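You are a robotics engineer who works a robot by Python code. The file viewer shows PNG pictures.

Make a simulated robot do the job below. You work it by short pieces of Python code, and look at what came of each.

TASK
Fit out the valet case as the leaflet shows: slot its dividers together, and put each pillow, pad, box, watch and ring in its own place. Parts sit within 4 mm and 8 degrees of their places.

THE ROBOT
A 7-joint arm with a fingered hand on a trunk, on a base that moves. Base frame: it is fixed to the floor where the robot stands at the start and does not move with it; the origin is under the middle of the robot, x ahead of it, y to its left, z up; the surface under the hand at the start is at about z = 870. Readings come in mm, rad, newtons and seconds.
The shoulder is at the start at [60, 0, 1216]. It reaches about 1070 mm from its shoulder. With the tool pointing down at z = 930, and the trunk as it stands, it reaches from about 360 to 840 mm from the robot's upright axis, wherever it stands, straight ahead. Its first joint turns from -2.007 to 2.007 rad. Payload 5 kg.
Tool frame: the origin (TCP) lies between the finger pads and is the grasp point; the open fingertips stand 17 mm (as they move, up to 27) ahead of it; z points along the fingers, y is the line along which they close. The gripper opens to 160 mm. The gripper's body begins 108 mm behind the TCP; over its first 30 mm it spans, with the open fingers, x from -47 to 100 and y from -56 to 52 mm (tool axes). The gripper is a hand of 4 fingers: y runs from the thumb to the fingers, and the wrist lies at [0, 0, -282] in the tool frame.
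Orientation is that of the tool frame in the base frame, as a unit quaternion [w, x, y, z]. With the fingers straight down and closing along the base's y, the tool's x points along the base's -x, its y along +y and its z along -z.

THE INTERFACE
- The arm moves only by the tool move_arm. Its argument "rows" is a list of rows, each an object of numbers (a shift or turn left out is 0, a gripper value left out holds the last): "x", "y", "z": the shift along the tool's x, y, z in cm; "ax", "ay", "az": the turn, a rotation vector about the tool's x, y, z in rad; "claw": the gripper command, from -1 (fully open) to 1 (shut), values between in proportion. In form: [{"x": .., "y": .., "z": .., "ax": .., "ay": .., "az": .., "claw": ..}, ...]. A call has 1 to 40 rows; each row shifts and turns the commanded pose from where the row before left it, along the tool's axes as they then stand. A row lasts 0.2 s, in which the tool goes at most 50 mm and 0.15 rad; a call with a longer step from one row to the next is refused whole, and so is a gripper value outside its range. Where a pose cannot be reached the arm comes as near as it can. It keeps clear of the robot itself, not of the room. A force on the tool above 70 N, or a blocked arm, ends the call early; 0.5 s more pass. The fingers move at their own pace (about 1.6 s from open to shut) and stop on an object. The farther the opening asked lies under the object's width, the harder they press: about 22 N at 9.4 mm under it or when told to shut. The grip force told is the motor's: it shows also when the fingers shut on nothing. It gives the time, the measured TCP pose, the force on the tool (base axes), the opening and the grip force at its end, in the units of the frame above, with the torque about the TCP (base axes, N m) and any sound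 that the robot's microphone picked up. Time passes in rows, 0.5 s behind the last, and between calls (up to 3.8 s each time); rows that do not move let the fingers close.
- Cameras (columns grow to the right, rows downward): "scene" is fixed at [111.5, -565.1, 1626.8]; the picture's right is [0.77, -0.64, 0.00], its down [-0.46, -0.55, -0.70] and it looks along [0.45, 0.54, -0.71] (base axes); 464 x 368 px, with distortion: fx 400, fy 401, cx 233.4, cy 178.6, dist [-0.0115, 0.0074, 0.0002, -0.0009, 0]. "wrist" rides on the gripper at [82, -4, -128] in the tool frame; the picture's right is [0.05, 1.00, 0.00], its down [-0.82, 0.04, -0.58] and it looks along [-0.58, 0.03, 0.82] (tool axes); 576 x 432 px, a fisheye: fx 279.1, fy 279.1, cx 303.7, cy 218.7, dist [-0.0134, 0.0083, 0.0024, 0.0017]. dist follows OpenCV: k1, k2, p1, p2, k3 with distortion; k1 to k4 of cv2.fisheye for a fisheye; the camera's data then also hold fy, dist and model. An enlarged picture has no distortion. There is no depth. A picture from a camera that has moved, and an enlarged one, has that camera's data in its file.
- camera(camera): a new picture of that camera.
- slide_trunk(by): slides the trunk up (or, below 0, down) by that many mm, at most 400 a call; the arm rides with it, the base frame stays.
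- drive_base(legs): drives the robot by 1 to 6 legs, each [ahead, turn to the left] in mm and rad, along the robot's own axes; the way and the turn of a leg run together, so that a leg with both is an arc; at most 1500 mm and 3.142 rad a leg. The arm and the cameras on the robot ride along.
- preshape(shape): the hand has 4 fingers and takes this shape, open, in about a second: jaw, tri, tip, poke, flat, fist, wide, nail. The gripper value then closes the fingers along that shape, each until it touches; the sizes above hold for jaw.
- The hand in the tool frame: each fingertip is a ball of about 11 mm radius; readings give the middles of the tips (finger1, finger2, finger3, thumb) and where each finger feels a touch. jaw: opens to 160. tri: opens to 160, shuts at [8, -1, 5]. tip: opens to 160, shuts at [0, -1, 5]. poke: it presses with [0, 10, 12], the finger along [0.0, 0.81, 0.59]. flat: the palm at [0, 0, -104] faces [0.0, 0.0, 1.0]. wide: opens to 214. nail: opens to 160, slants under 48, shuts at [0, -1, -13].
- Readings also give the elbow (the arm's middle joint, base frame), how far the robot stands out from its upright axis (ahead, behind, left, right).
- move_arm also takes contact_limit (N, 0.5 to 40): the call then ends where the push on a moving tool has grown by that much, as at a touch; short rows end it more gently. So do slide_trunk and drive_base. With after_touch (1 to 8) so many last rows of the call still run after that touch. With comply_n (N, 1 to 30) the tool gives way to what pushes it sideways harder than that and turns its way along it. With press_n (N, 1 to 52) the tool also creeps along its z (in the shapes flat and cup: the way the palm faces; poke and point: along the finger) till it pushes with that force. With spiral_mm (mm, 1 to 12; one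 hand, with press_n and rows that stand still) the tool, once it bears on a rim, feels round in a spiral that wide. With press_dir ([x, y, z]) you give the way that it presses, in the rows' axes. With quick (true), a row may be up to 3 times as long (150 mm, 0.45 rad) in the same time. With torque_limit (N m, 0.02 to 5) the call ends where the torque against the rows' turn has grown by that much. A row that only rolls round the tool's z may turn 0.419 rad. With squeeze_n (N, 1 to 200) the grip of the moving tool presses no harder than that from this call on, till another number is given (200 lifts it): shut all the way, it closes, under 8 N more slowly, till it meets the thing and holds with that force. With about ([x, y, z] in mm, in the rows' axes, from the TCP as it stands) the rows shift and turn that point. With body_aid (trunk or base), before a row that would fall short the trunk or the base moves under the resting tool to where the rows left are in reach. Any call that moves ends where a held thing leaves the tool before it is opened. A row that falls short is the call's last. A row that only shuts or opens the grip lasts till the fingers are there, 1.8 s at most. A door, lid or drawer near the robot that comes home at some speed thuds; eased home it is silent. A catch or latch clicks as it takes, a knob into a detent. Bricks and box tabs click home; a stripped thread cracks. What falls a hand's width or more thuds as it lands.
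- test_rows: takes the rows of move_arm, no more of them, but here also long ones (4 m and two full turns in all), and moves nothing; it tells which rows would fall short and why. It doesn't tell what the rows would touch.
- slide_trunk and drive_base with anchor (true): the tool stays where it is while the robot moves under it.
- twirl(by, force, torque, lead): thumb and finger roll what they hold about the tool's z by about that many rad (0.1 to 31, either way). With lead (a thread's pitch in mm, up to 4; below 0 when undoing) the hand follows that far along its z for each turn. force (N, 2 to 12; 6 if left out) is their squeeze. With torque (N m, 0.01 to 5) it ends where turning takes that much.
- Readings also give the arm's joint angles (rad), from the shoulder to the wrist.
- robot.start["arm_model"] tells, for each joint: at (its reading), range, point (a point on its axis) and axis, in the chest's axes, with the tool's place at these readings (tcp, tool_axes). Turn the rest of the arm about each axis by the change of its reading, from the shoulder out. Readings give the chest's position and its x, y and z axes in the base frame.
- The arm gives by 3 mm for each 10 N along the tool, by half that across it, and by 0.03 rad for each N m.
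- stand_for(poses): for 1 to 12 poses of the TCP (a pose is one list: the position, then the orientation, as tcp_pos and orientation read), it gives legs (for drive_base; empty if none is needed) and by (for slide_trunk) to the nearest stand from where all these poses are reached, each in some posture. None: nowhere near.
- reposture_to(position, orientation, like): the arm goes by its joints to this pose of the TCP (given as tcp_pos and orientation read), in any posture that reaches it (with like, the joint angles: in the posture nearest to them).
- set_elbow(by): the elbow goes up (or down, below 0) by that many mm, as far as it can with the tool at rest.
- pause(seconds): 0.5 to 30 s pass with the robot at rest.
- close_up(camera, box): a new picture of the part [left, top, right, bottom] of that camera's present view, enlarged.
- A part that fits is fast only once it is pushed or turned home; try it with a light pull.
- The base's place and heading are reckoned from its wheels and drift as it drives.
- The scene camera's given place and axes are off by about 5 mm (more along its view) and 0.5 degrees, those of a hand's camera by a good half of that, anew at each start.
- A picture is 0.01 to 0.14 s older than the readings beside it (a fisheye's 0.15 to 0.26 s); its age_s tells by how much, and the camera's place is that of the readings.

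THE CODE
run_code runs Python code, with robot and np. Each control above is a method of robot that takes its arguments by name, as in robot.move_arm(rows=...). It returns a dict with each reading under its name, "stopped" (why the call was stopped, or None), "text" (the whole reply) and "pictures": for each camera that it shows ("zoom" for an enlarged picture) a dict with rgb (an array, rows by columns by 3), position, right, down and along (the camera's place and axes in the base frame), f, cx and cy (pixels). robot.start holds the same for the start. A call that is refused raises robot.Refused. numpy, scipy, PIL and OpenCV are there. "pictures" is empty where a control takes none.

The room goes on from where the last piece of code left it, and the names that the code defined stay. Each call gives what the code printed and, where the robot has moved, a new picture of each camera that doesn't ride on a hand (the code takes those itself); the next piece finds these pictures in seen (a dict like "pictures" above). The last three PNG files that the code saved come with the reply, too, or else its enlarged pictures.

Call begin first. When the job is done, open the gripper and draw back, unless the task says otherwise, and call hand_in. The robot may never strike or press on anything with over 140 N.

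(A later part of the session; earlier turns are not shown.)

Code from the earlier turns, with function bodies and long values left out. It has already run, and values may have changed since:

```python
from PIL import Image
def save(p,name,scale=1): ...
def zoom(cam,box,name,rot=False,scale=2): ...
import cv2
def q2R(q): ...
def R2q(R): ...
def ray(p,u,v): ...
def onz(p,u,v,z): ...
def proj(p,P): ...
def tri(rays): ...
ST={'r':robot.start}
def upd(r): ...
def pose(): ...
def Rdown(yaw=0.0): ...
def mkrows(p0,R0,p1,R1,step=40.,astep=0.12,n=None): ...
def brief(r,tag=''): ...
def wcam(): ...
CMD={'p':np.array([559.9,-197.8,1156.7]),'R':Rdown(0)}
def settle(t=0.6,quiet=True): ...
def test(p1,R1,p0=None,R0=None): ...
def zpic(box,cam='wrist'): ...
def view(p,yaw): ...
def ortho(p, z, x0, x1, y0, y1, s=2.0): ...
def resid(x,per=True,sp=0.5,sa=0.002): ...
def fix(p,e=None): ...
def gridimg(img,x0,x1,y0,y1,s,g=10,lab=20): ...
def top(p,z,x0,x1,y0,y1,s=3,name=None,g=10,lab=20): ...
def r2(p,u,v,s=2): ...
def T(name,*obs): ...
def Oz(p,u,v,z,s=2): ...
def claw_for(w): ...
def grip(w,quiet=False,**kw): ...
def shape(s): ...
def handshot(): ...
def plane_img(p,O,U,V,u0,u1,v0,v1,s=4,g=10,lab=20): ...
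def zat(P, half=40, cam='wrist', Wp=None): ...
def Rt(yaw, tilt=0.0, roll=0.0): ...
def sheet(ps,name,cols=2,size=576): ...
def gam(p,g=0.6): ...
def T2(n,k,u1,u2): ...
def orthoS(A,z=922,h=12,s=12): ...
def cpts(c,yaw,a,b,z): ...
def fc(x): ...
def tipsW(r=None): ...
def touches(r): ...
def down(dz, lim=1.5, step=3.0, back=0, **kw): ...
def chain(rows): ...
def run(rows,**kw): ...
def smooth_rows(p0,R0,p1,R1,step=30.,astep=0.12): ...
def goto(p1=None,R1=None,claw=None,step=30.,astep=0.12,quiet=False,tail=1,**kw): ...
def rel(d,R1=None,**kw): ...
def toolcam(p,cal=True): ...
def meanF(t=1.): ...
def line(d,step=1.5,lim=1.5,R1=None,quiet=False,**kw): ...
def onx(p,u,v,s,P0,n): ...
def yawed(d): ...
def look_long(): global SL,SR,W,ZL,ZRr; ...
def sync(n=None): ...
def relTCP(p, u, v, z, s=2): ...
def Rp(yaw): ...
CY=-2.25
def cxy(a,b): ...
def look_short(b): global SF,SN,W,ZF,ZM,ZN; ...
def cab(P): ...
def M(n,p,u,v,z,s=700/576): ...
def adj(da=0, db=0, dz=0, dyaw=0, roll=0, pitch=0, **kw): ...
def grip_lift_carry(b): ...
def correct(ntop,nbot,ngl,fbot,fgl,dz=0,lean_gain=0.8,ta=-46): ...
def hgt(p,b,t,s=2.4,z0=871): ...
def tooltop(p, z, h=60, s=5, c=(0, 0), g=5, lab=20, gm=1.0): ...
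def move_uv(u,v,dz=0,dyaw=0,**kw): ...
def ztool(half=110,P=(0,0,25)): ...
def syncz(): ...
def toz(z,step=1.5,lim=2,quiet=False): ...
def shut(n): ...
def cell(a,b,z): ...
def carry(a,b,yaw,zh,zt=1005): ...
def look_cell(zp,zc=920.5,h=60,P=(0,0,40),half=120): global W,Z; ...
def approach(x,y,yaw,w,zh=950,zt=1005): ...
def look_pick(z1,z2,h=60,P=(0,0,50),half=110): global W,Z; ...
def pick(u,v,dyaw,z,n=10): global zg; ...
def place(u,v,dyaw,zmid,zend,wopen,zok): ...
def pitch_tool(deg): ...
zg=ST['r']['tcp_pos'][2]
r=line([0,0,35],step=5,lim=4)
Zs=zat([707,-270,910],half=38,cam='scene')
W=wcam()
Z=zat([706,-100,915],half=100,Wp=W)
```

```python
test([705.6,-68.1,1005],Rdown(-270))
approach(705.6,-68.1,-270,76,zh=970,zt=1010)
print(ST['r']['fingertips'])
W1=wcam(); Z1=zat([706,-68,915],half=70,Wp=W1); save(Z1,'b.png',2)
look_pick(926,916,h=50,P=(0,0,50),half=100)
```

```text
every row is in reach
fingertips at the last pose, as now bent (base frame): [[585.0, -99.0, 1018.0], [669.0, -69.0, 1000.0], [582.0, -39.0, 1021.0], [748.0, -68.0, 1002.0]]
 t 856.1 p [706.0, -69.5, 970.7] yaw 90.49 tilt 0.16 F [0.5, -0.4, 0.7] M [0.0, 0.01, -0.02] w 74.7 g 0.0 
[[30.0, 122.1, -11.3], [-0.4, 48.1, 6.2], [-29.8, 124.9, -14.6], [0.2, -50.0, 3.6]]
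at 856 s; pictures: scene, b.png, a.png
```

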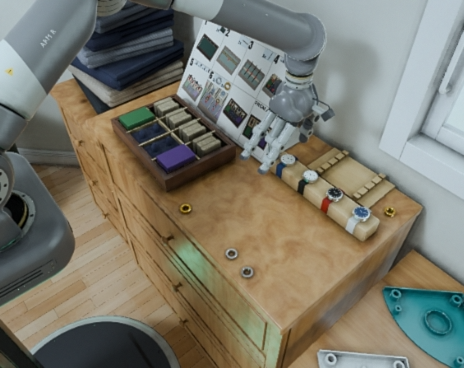

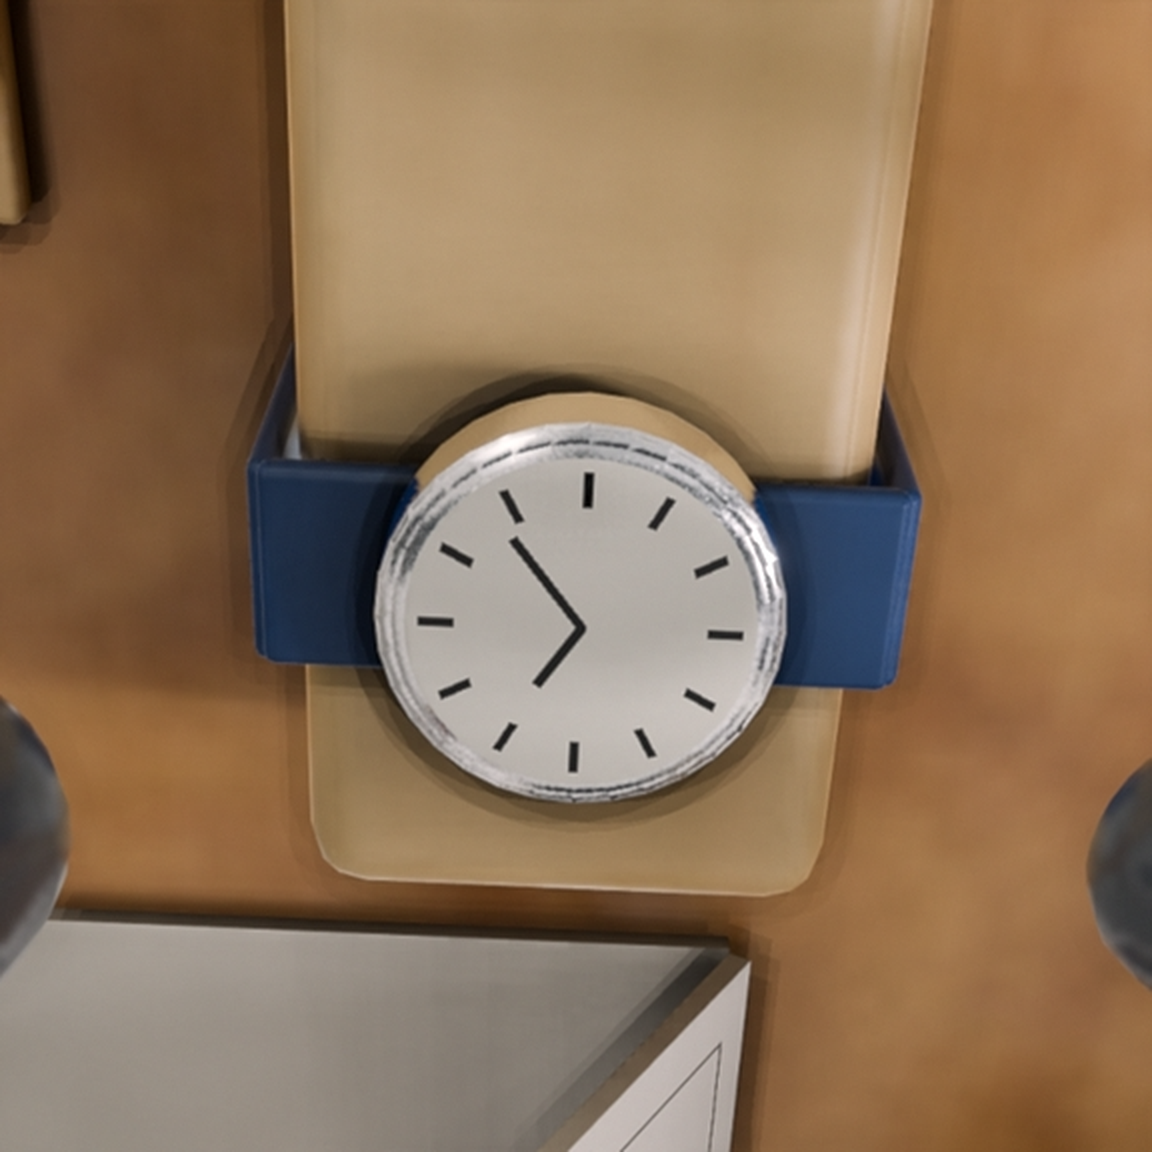

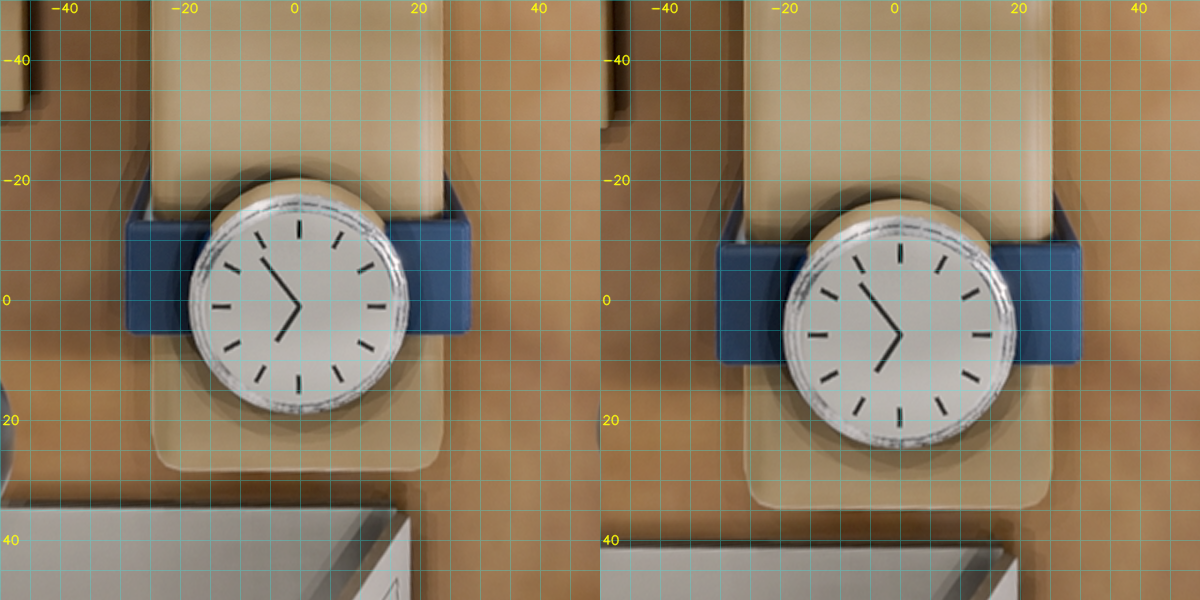

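```python
move_uv(0.3,0.8,-10,0,quiet=True)
r=toz(930,2,2); r=toz(916,1,1.5); assert not r['stopped']
look_pick(926,916.5,h=50,P=(0,0,5),half=130)
```

```text
t 861.1 p [706.2, -68.7, 930.1] yaw 90.49 tilt 0.16 F [-0.1, 0.6, 0.6] M [-0.02, 0.01, 0.0] w 74.7 g 0.1 
   []
 t 864.4 p [705.9, -68.1, 916.3] yaw 90.49 tilt 0.16 F [-0.3, 0.4, -0.5] M [0.0, -0.02, -0.01] w 74.7 g 0.0 
   []
at 864 s; pictures: scene, a.png
```

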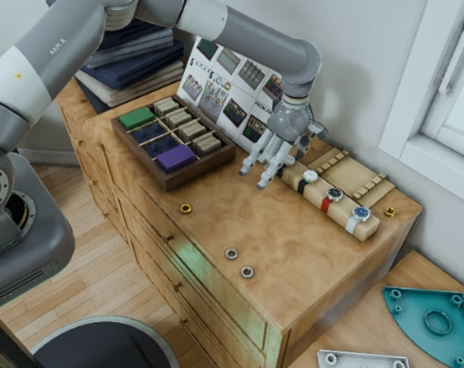

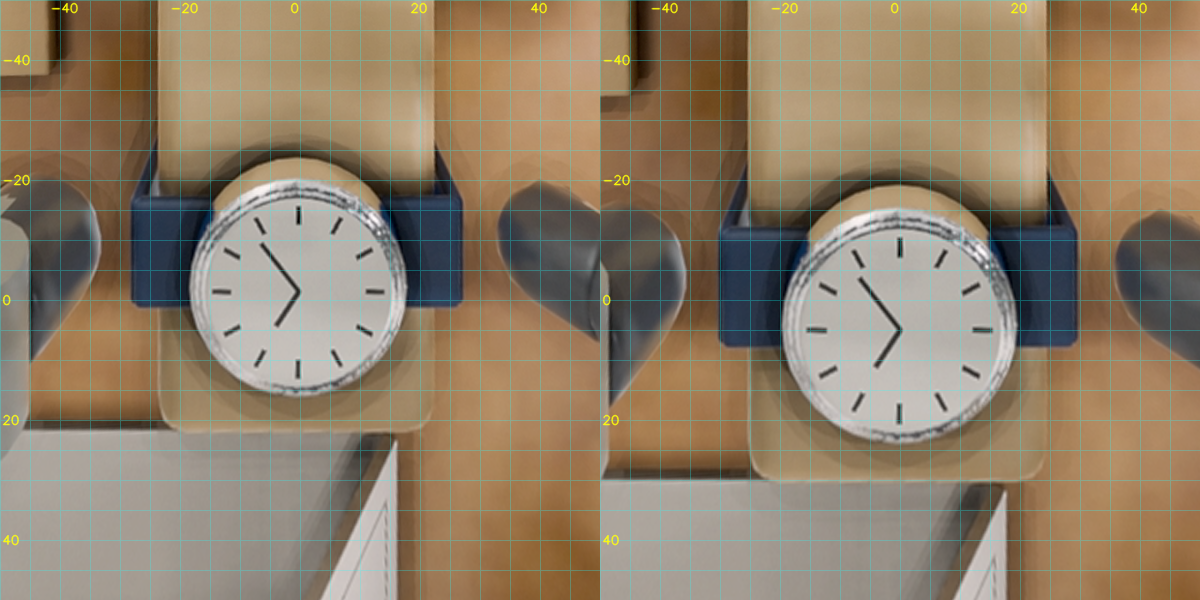

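```python
Z2=fix(Z)
def ecc_scale(Pa,Pb,z,x0,x1,y0,y1,maskf=None,s=8):
    A=cv2.cvtColor(ortho(Pa,z,x0,x1,y0,y1,s)[0].astype(np.uint8),cv2.COLOR_RGB2GRAY).astype(np.float32)
    B=cv2.cvtColor(ortho(Pb,z,x0,x1,y0,y1,s)[0].astype(np.uint8),cv2.COLOR_RGB2GRAY).astype(np.float32)
    A=cv2.GaussianBlur(A,(0,0),3); B=cv2.GaussianBlur(B,(0,0),3)
    sh,_=cv2.phaseCorrelate(A-A.mean(),B-B.mean())
    M=np.array([[1,0,sh[0]],[0,1,sh[1]]],np.float32)
    cc,M=cv2.findTransformECC(A,B,M,cv2.MOTION_AFFINE,(3,200,1e-7),None,1)
    c=np.array([A.shape[1]/2,A.shape[0]/2,1]); d=(M@c-c[:2])/s
    return cc,M[0,0],M[1,1],d
for z in [918,921,924,927]:
    try: print(z,ecc_scale(Z1,Z2,z,706-16,706+16,-68-16+(926-z)*.55,-68+16+(926-z)*.55))
    except Exception as e: print(z,e)
# scene camera triangulation
Zs=zat([706,-68,915],half=38,cam='scene')
save(Z2,'b.png',2)
```

```text
918 (0.9367336010033581, np.float32(0.99953896), np.float32(1.001539), array([-1.6 , -1.92]))
921 (0.9336791323636046, np.float32(0.99384886), np.float32(0.9916578), array([-0.99, -1.93]))
924 (0.9296778097863837, np.float32(0.9874623), np.float32(0.9817454), array([-0.39, -1.94]))
927 (0.9314809644314259, np.float32(0.98005074), np.float32(0.9727146), array([ 0.22, -1.96]))
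at 864 s; pictures: b.png
```

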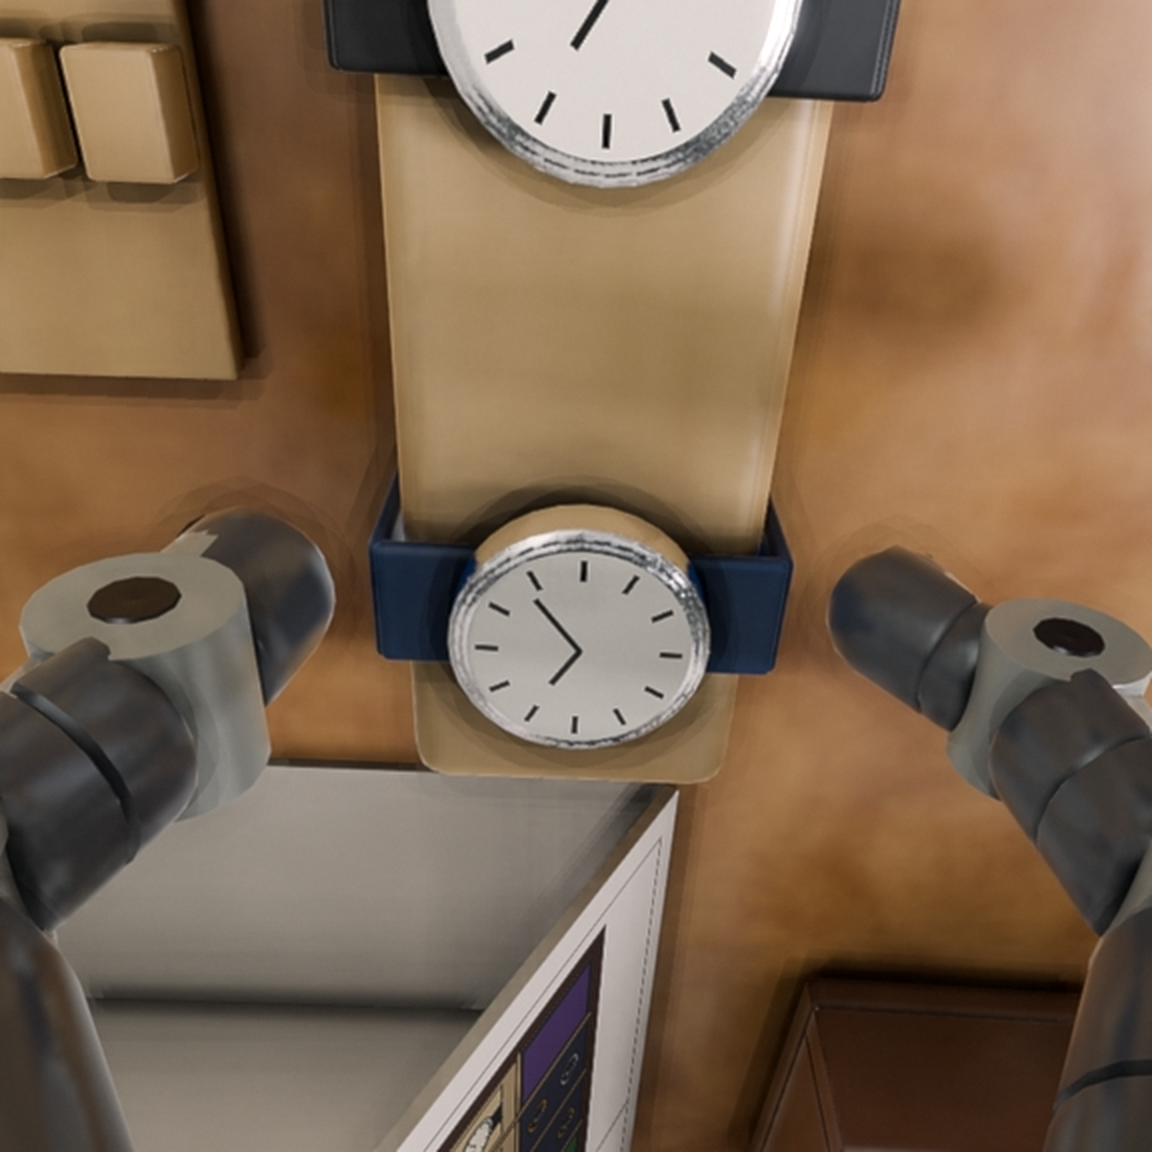

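```python
Wa=wcam(); Za=zat([706,-146,920],half=75,Wp=Wa); pa=np.array(ST['r']['tcp_pos'])
toz(952,4,3,quiet=True)
goto([706,-107,952],claw=claw_for(6),quiet=True); settle(1.2)
r=toz(940,2,1.5); r=toz(922,0.7,1.0); print(tipsW())
toz(952,4,5,quiet=True)
goto([706.2,-146,952],claw=claw_for(76),quiet=True); settle(1.2)
r=toz(925,2,2); settle(0.6,False)
Wb=wcam(); Zb=zat([706,-146,920],half=75,Wp=Wb)
ims=[]
for z in [921,911]:
    ims.append(np.hstack([top(Za,z,666,746,-186,-106,7),top(Zb,z,666,746,-186,-106,7)]))
Image.fromarray(np.vstack(ims)).save('a.png')
```

```text
t 870.8 p [707.0, -106.4, 939.9] yaw 90.49 tilt 0.16 F [1.0, 0.6, -0.4] M [0.0, -0.01, 0.01] w 5.8 g 0.0 
   []
 t 874.5 p [706.0, -108.6, 930.6] yaw 90.49 tilt 0.23 F [-0.5, -0.2, 0.7] M [0.03, -0.02, -0.01] w 5.8 g 0.1 STOP stopped in row 16: the force on the tool changed by as much as was asked; the commanded pose now lies on the row's line, as far along as the tool got
   ['touch: [-, -, -, [-4.0, -17.0, 18.2]]']
[[ 581.32 -140.12  944.53]
 [ 692.22 -108.74  923.96]
 [ 582.62  -79.71  942.87]
 [ 720.91 -108.48  926.64]]
 t 881.6 p [707.6, -147.1, 925.0] yaw 90.49 tilt 0.16 F [-0.4, -0.4, -0.4] M [0.02, 0.03, 0.02] w 74.9 g 0.2 
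   []
 t 882.2 p [707.6, -147.2, 925.1] yaw 90.49 tilt 0.16 F [0.4, 0.7, -0.9] M [-0.01, 0.03, -0.05] w 74.9 g 0.0
at 882 s; pictures: scene, a.png
```

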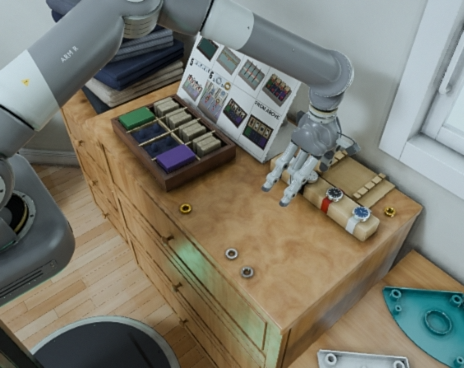

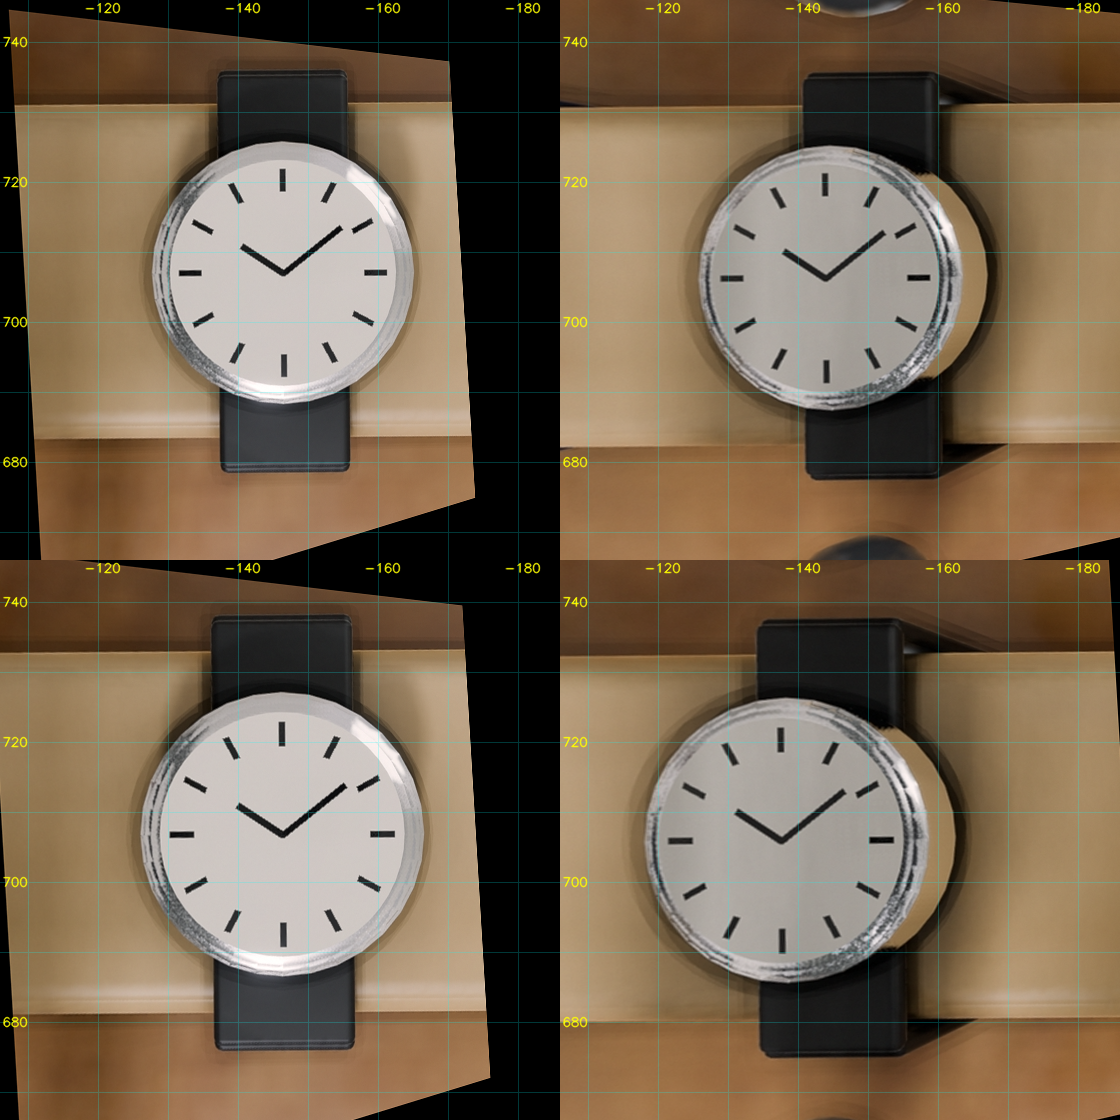

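```python
r=toz(914.5,1,1.5); assert not r['stopped']; settle(0.6,False)
look_pick(925,914.5,h=50,P=(0,0,5),half=130)
```

```text
t 885.1 p [706.9, -147.8, 916.1] yaw 90.49 tilt 0.23 F [-0.2, -0.1, 0.2] M [-0.02, 0.03, -0.02] w 74.9 g 0.0 
   []
 t 885.7 p [707.0, -147.8, 916.1] yaw 90.49 tilt 0.16 F [-0.8, -0.4, -0.2] M [-0.01, 0.01, 0.03] w 74.9 g 0.1
at 886 s; pictures: scene, a.png
```

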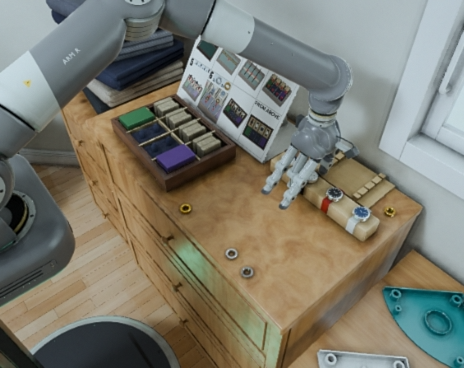

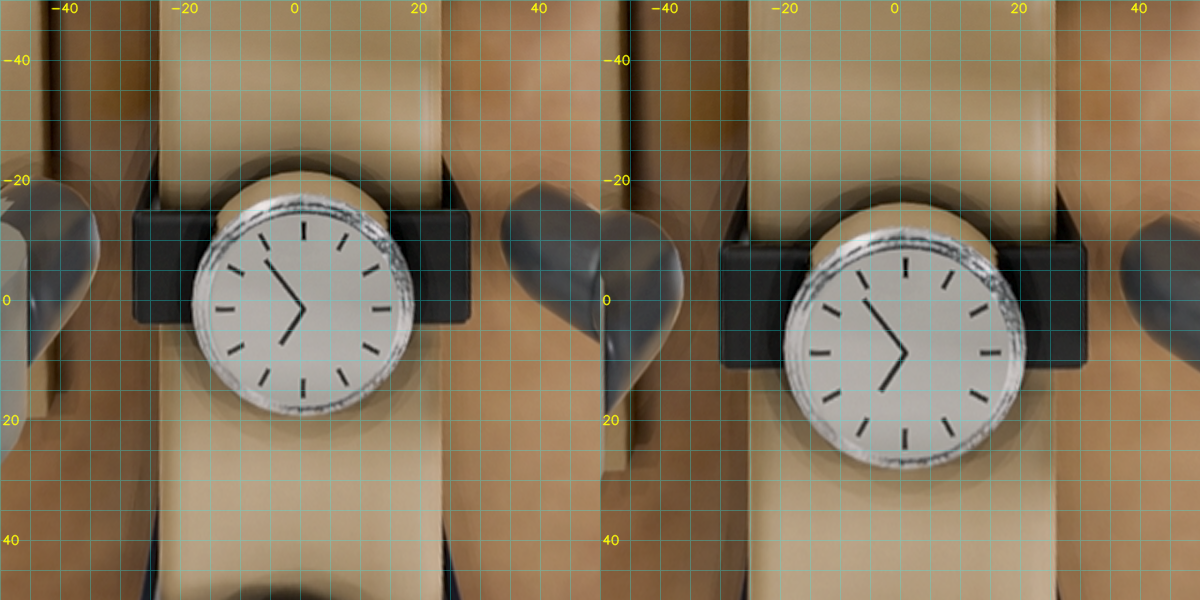

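```python
move_uv(1.0,1.3,-1.2,0,quiet=True); settle(0.5,False)
def pinch(w,n):
    r=run([dict(claw=claw_for(w)),dict(x=0.),dict(x=0.),dict(x=0.)],squeeze_n=n); brief(r); print('  ',r['fingertips'],touches(r)); return r
r=pinch(52,12); print(meanF()); zg=ST['r']['tcp_pos'][2]
r=line([0,0,12],1.5,3); print(meanF())
look_pick(925+ST['r']['tcp_pos'][2]-zg,914.5+ST['r']['tcp_pos'][2]-zg,h=50,P=(0,0,5),half=130)
```

```text
t 886.8 p [704.8, -146.9, 913.8] yaw 90.49 tilt 0.16 F [-0.8, 1.1, -0.6] M [0.0, 0.02, -0.02] w 74.9 g 0.0 
 t 888.8 p [704.8, -147.0, 913.7] yaw 90.49 tilt 0.16 F [0.4, -0.4, 0.0] M [-0.01, 0.02, 0.03] w 56.7 g 11.1 
   [[31.0, 100.0, 3.0], [0.4, 38.8, 6.1], [-30.5, 101.3, 1.7], [0.1, -41.7, 4.1]] ['touch: [-, [-0.2, 30.3, 5.5], -, [0.0, -32.2, 4.6]]']
[0.24 0.09 0.14]
 t 891.7 p [706.2, -146.2, 925.4] yaw 90.49 tilt 0.23 F [-0.8, -0.2, -1.0] M [0.0, 0.04, 0.03] w 56.7 g 11.4 
   ['touch: [-, [-0.3, 29.5, 6.5], -, [0.0, -31.9, 4.3]]']
[-0.21  0.12 -0.63]
at 893 s; pictures: scene, a.png
```

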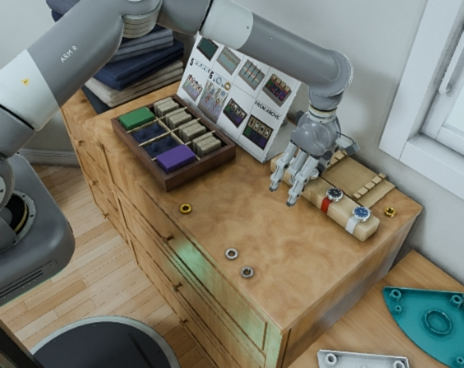

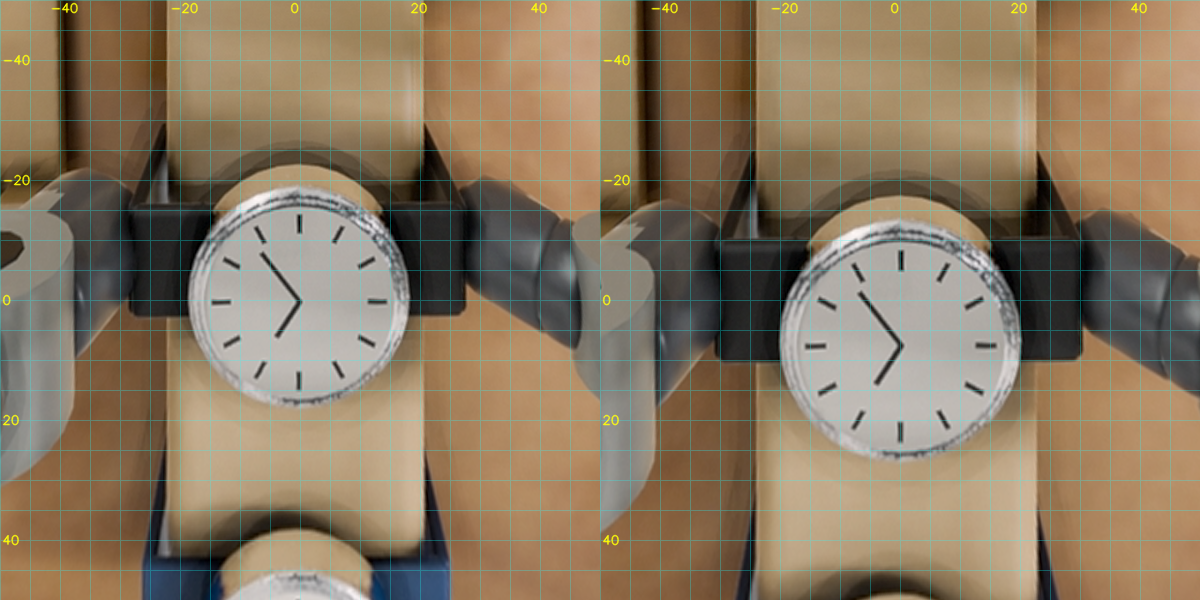

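```python
r=line([0,0,30],2,3); assert not r['stopped']
carry(48.5,-106.8,-270+CY-0.3,972,zt=1000)
look_cell(ST['r']['tcp_pos'][2]+(914.5-zg),931,h=55,P=(0,0,25),half=130)
save(Z,'b.png',2)
```

```text
t 896.0 p [705.3, -145.7, 955.6] yaw 90.49 tilt 0.23 F [-0.5, 0.4, 1.0] M [0.0, -0.02, -0.01] w 56.7 g 11.1 
   ['touch: [-, [0.1, 30.1, 6.5], -, [-0.5, -32.2, 4.0]]']
every row is in reach
fingertips at the last pose, as now bent (base frame): [[481.0, 86.0, 995.0], [542.0, 114.0, 993.0], [486.0, 146.0, 995.0], [622.0, 111.0, 995.0]]
 t 903.6 p [581.0, 112.8, 971.2] yaw 87.73 tilt 0.36 F [0.4, 0.1, -0.3] M [-0.01, 0.0, 0.0] w 56.7 g 11.1 
['touch: [-, [0.3, 30.2, 5.8], -, [0.0, -31.8, 4.5]]']
at 904 s; pictures: scene, a.png, b.png
```

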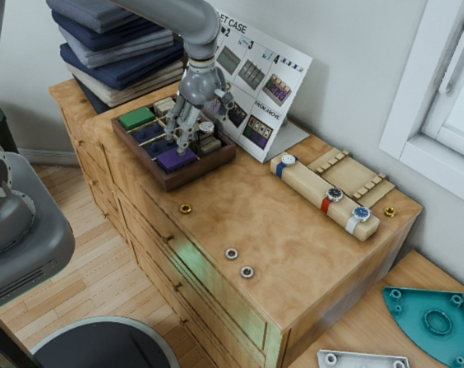

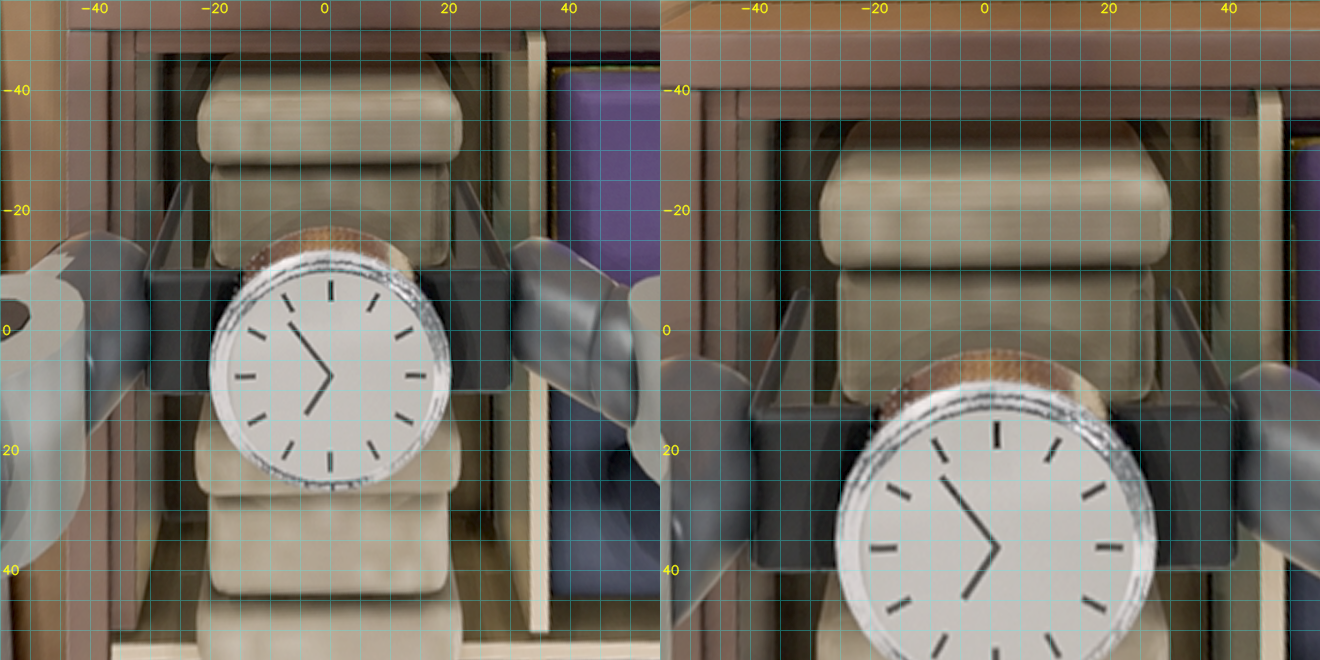

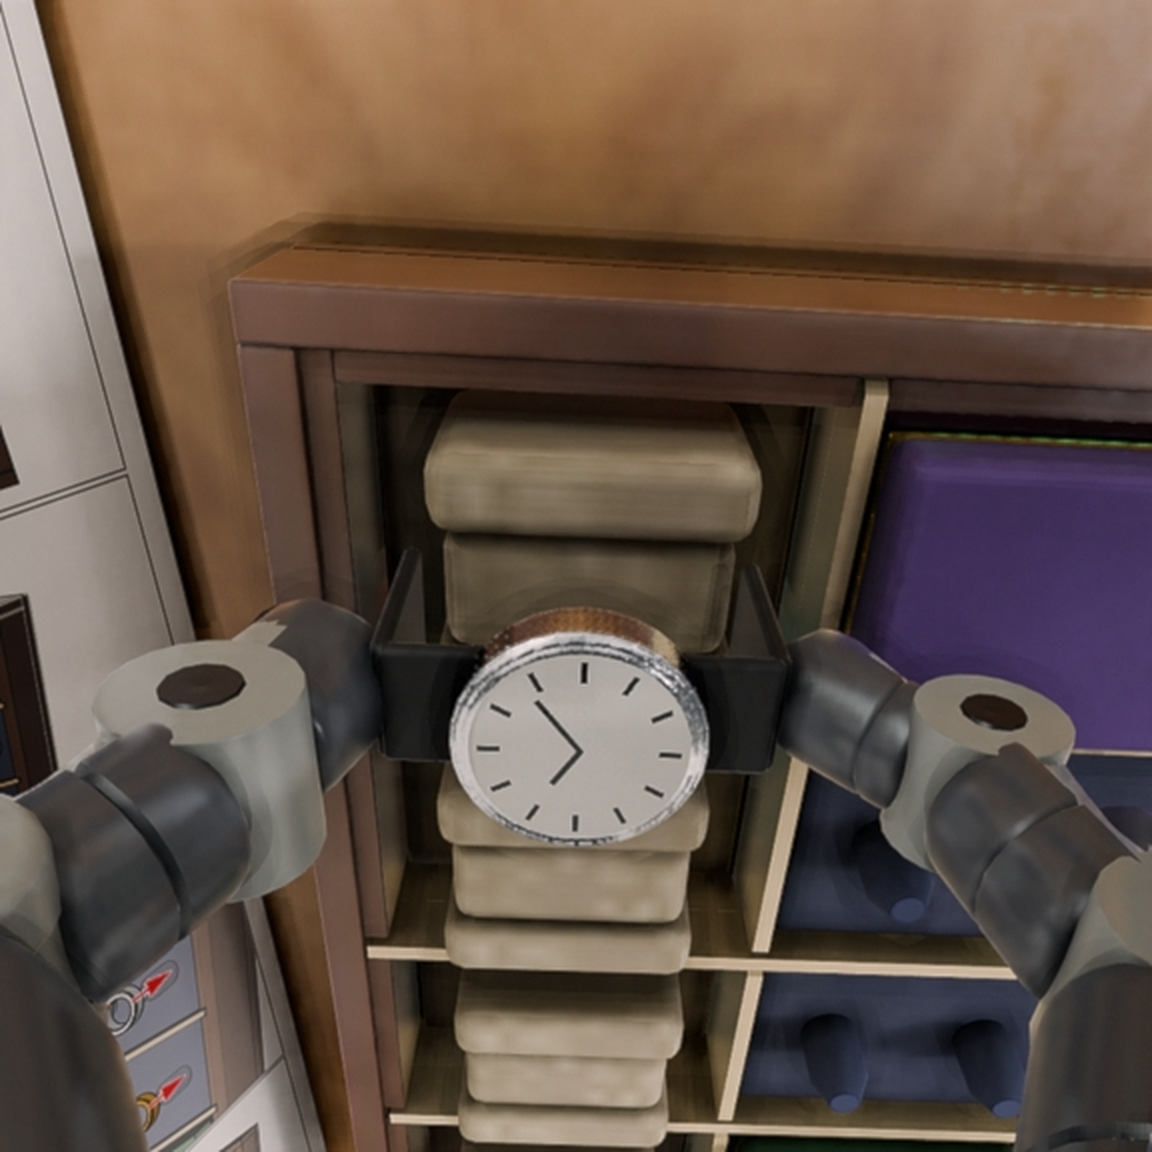

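```python
move_uv(1.2,0.6,-1.5,0,quiet=True)
r=toz(964,0.8,1.2); settle(0.5)
look_cell(ST['r']['tcp_pos'][2]+(914.5-zg),931,h=55,P=(0,0,25),half=130); Image.open('a.png').save('b.png')
if not r['stopped']:
    r=toz(949,0.8,1.2); print(meanF())
look_cell(ST['r']['tcp_pos'][2]+(914.5-zg),931,h=55,P=(0,0,15),half=130)
```

```text
t 906.4 p [579.4, 114.5, 963.1] yaw 87.73 tilt 0.36 F [-0.1, -0.1, 0.1] M [0.01, 0.01, -0.01] w 56.7 g 11.1 
   ['touch: [-, [0.2, 29.5, 6.4], -, [0.5, -31.3, 4.4]]']
 t 911.0 p [579.3, 113.9, 947.4] yaw 87.73 tilt 0.36 F [-0.2, -0.7, 0.5] M [0.02, 0.05, 0.05] w 56.7 g 11.3 
   ['touch: [-, [-0.6, 29.6, 5.2], [-29.2, 95.1, 14.0], [-0.6, -31.8, 3.1]]']
[-0.12 -0.48 -0.06]
at 912 s; pictures: scene, b.png, a.png
```

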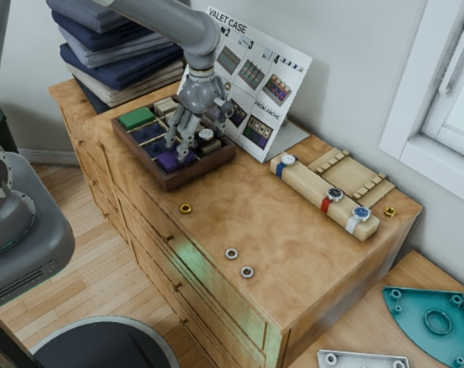

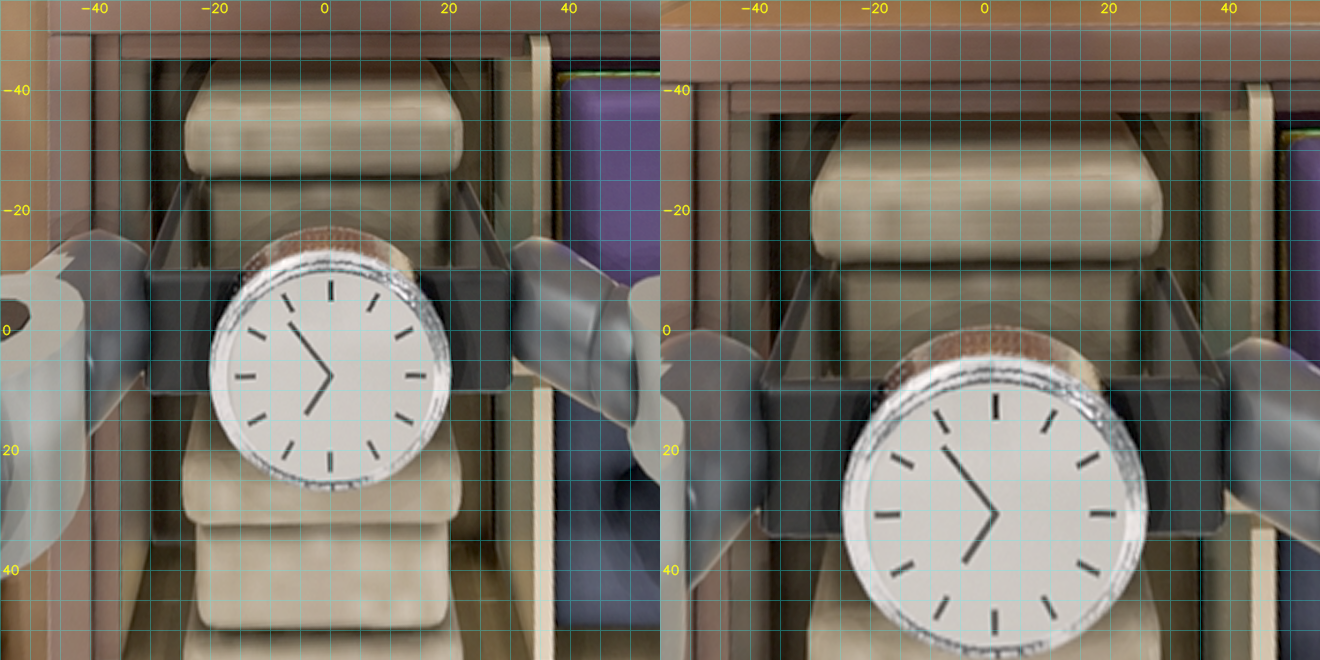

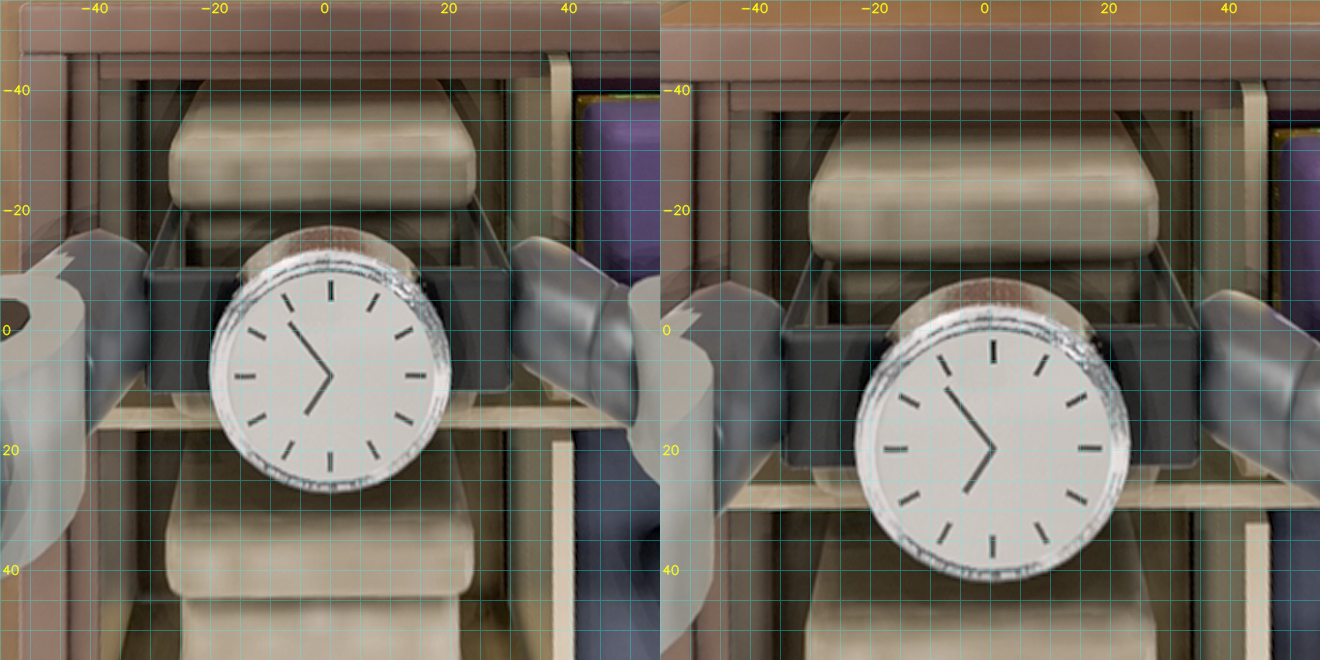

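```python
move_uv(-0.6,-0.4,1.5,0,quiet=True)
r=pinch(52,4)
r=toz(936,0.8,1.2); print(meanF()); print(ST['r']['fingertips'])
look_cell(ST['r']['tcp_pos'][2]+(914.5-zg),931,h=55,P=(0,0,15),half=130)
```

```text
t 913.9 p [581.4, 113.3, 949.3] yaw 87.73 tilt 0.36 F [-0.3, 0.3, 0.3] M [0.0, -0.02, 0.0] w 57.8 g 4.2 
   [[30.3, 101.7, 1.1], [0.3, 38.8, 6.2], [-30.3, 101.6, 2.2], [0.1, -41.7, 4.1]] ['touch: [-, [-0.4, 29.7, 6.4], -, [0.3, -32.6, 3.8]]']
 t 916.5 p [580.4, 114.2, 943.1] yaw 87.73 tilt 0.32 F [-0.8, 0.0, 0.8] M [0.02, 0.14, -0.01] w 57.1 g 4.1 STOP stopped in row 11: the force on the tool changed by as much as was asked; the commanded pose now lies on the row's line, as far along as the tool got
   ['touch: [[29.7, 104.6, 8.5], [0.2, 30.0, 6.2], [-29.8, 104.8, 9.4], [-0.2, -32.3, 3.6]]']
[ 0.05 -0.35  0.48]
[[30.3, 104.5, -1.4], [0.3, 38.8, 6.2], [-30.0, 105.1, -1.2], [0.4, -42.4, 4.6]]
at 918 s; pictures: scene, a.png
```

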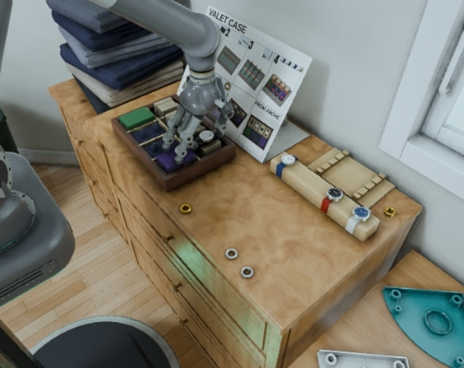

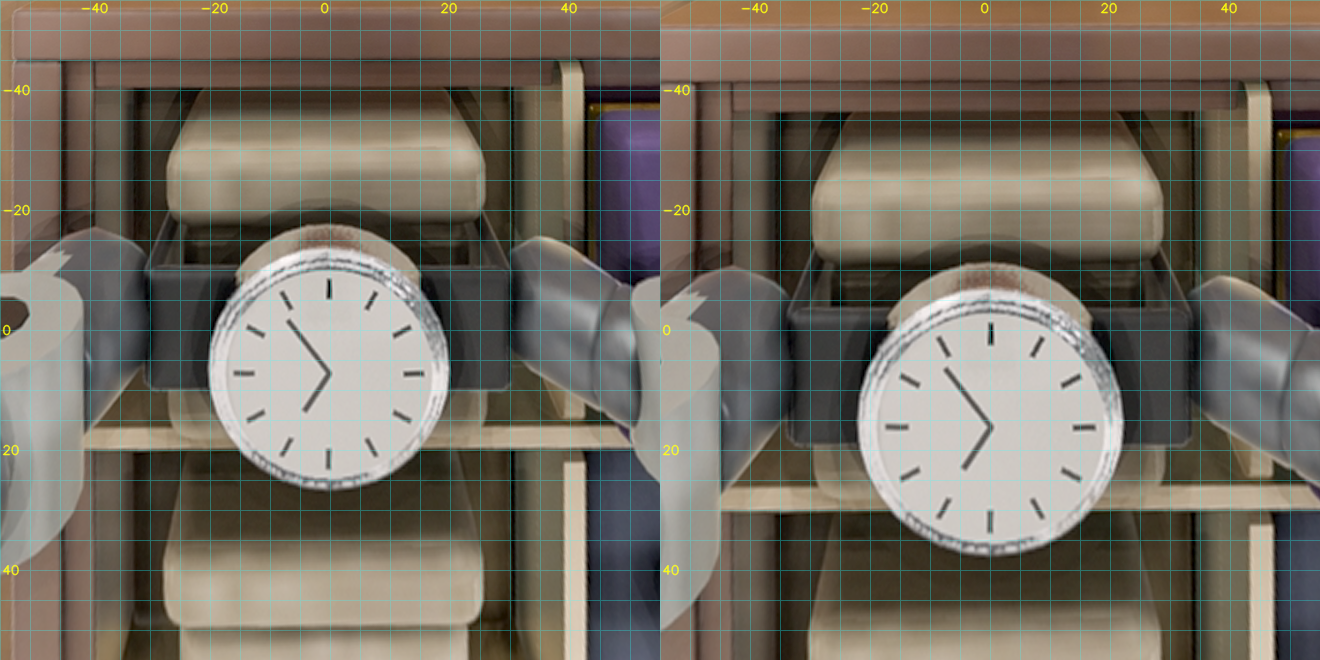

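```python
r=toz(938.5,0.6,1.6); print(meanF())
r=grip(70)
r=line([0,0,35],step=4,lim=4)
settle(0.5)
look_cell(943,932,h=55,P=(0,0,45),half=130)
save(W,'b.png',2)
```

```text
t 919.2 p [580.7, 113.5, 942.6] yaw 87.57 tilt 0.62 F [0.0, -0.3, 1.0] M [-0.02, 0.12, -0.01] w 57.1 g 3.7 STOP stopped in row 6: the force on the tool changed by as much as was asked; the commanded pose now lies on the row's line, as far along as the tool got
   ['touch: [[28.5, 105.5, 9.3], [-0.1, 30.4, 6.0], [-30.2, 106.6, 8.3], [0.2, -32.1, 4.6]]']
[ 0.41 -0.18  1.54]
 t 921.6 p [580.5, 113.3, 942.5] yaw 87.73 tilt 0.26 F [0.2, 1.0, 1.1] M [-0.01, 0.02, 0.01] w 69.7 g 0.1 
   tips [[29.4, 124.0, -13.6], [-0.4, 45.7, 6.1], [-29.5, 124.9, -15.2], [0.1, -48.2, 5.2]] ['touch: [-, [-0.5, 56.9, 7.9], -, -]']
 t 923.8 p [580.6, 114.3, 977.2] yaw 87.57 tilt 0.36 F [-0.1, 0.0, -0.4] M [-0.03, 0.03, -0.04] w 69.7 g 0.1 
   []
at 924 s; pictures: scene, a.png, b.png
```

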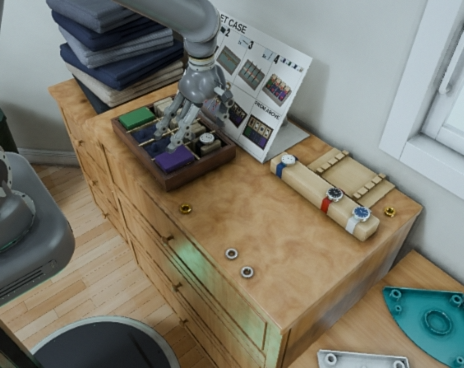

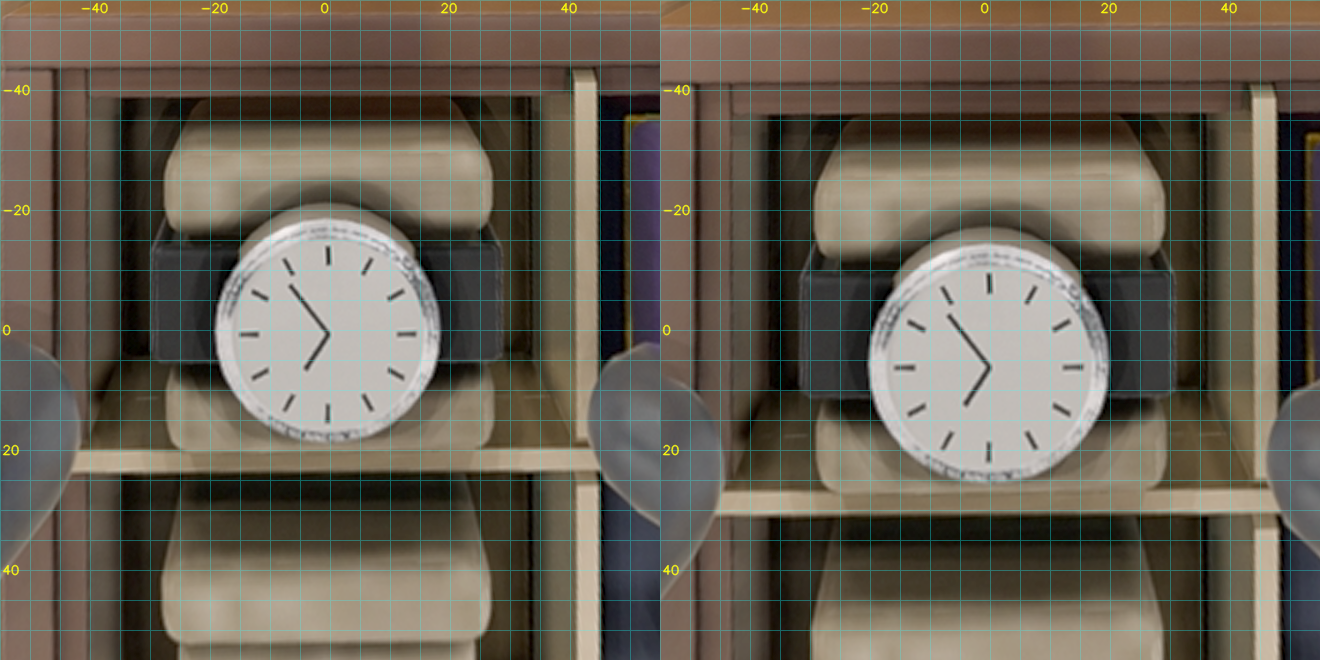

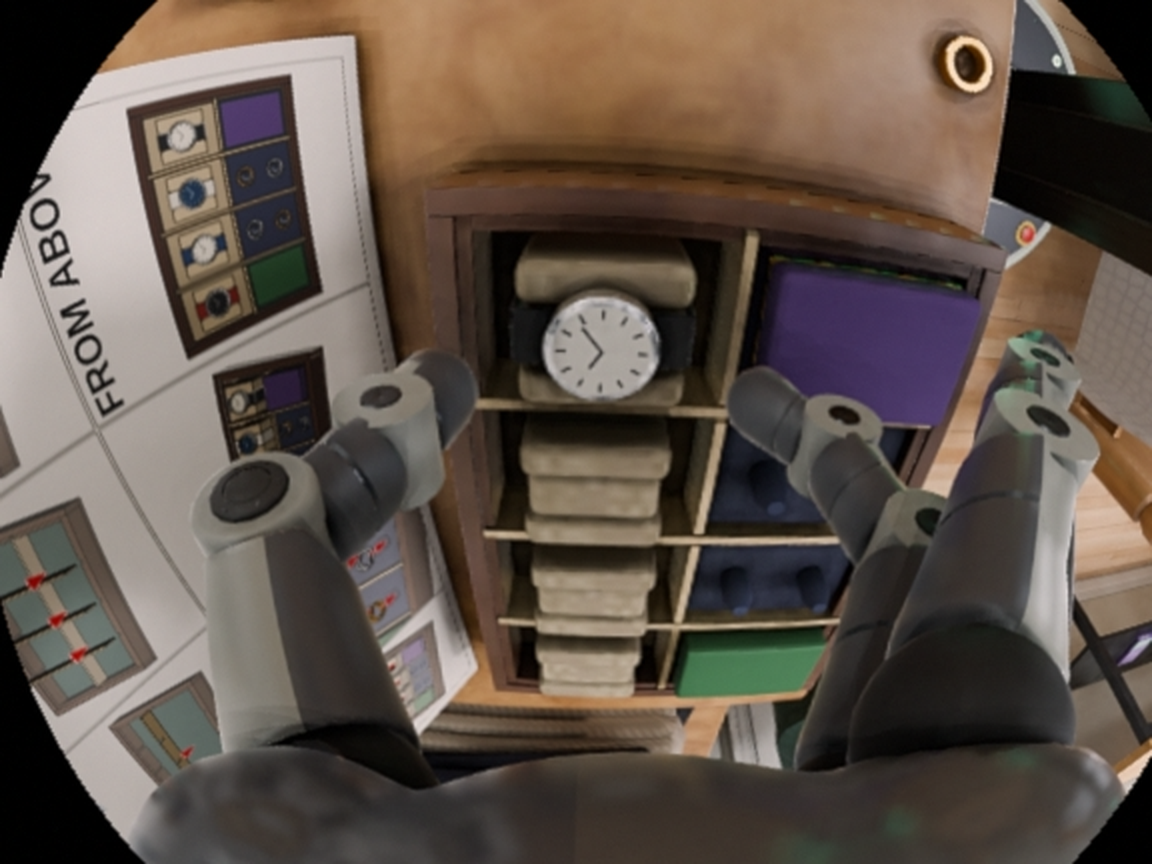

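```python
def to_watch(x,y):
    approach(x,y,-270,76,zh=950,zt=1000)
    r=toz(925,2,2); assert not r['stopped']
    r=toz(915.5,1,1.5); assert not r['stopped']; settle(0.6,False)
    look_pick(925,914.5,h=50,P=(0,0,5),half=130)
to_watch(705.6,-68.5)
```

```text
t 932.4 p [704.1, -69.5, 949.6] yaw 90.24 tilt 0.16 F [0.1, 0.2, 0.0] M [-0.01, 0.05, 0.02] w 75.1 g 0.0 
 t 935.4 p [704.3, -68.2, 924.8] yaw 90.24 tilt 0.16 F [-0.6, -1.5, 0.2] M [0.0, -0.02, -0.02] w 75.1 g 0.0 
   []
 t 937.7 p [703.5, -68.6, 916.2] yaw 90.24 tilt 0.16 F [-0.1, 0.3, 0.2] M [0.01, 0.0, -0.02] w 75.1 g 0.1 
   []
 t 938.3 p [703.7, -68.5, 915.9] yaw 90.24 tilt 0.16 F [0.5, 0.2, 0.2] M [0.01, 0.0, 0.02] w 75.1 g 0.1
at 938 s; pictures: scene, a.png
```

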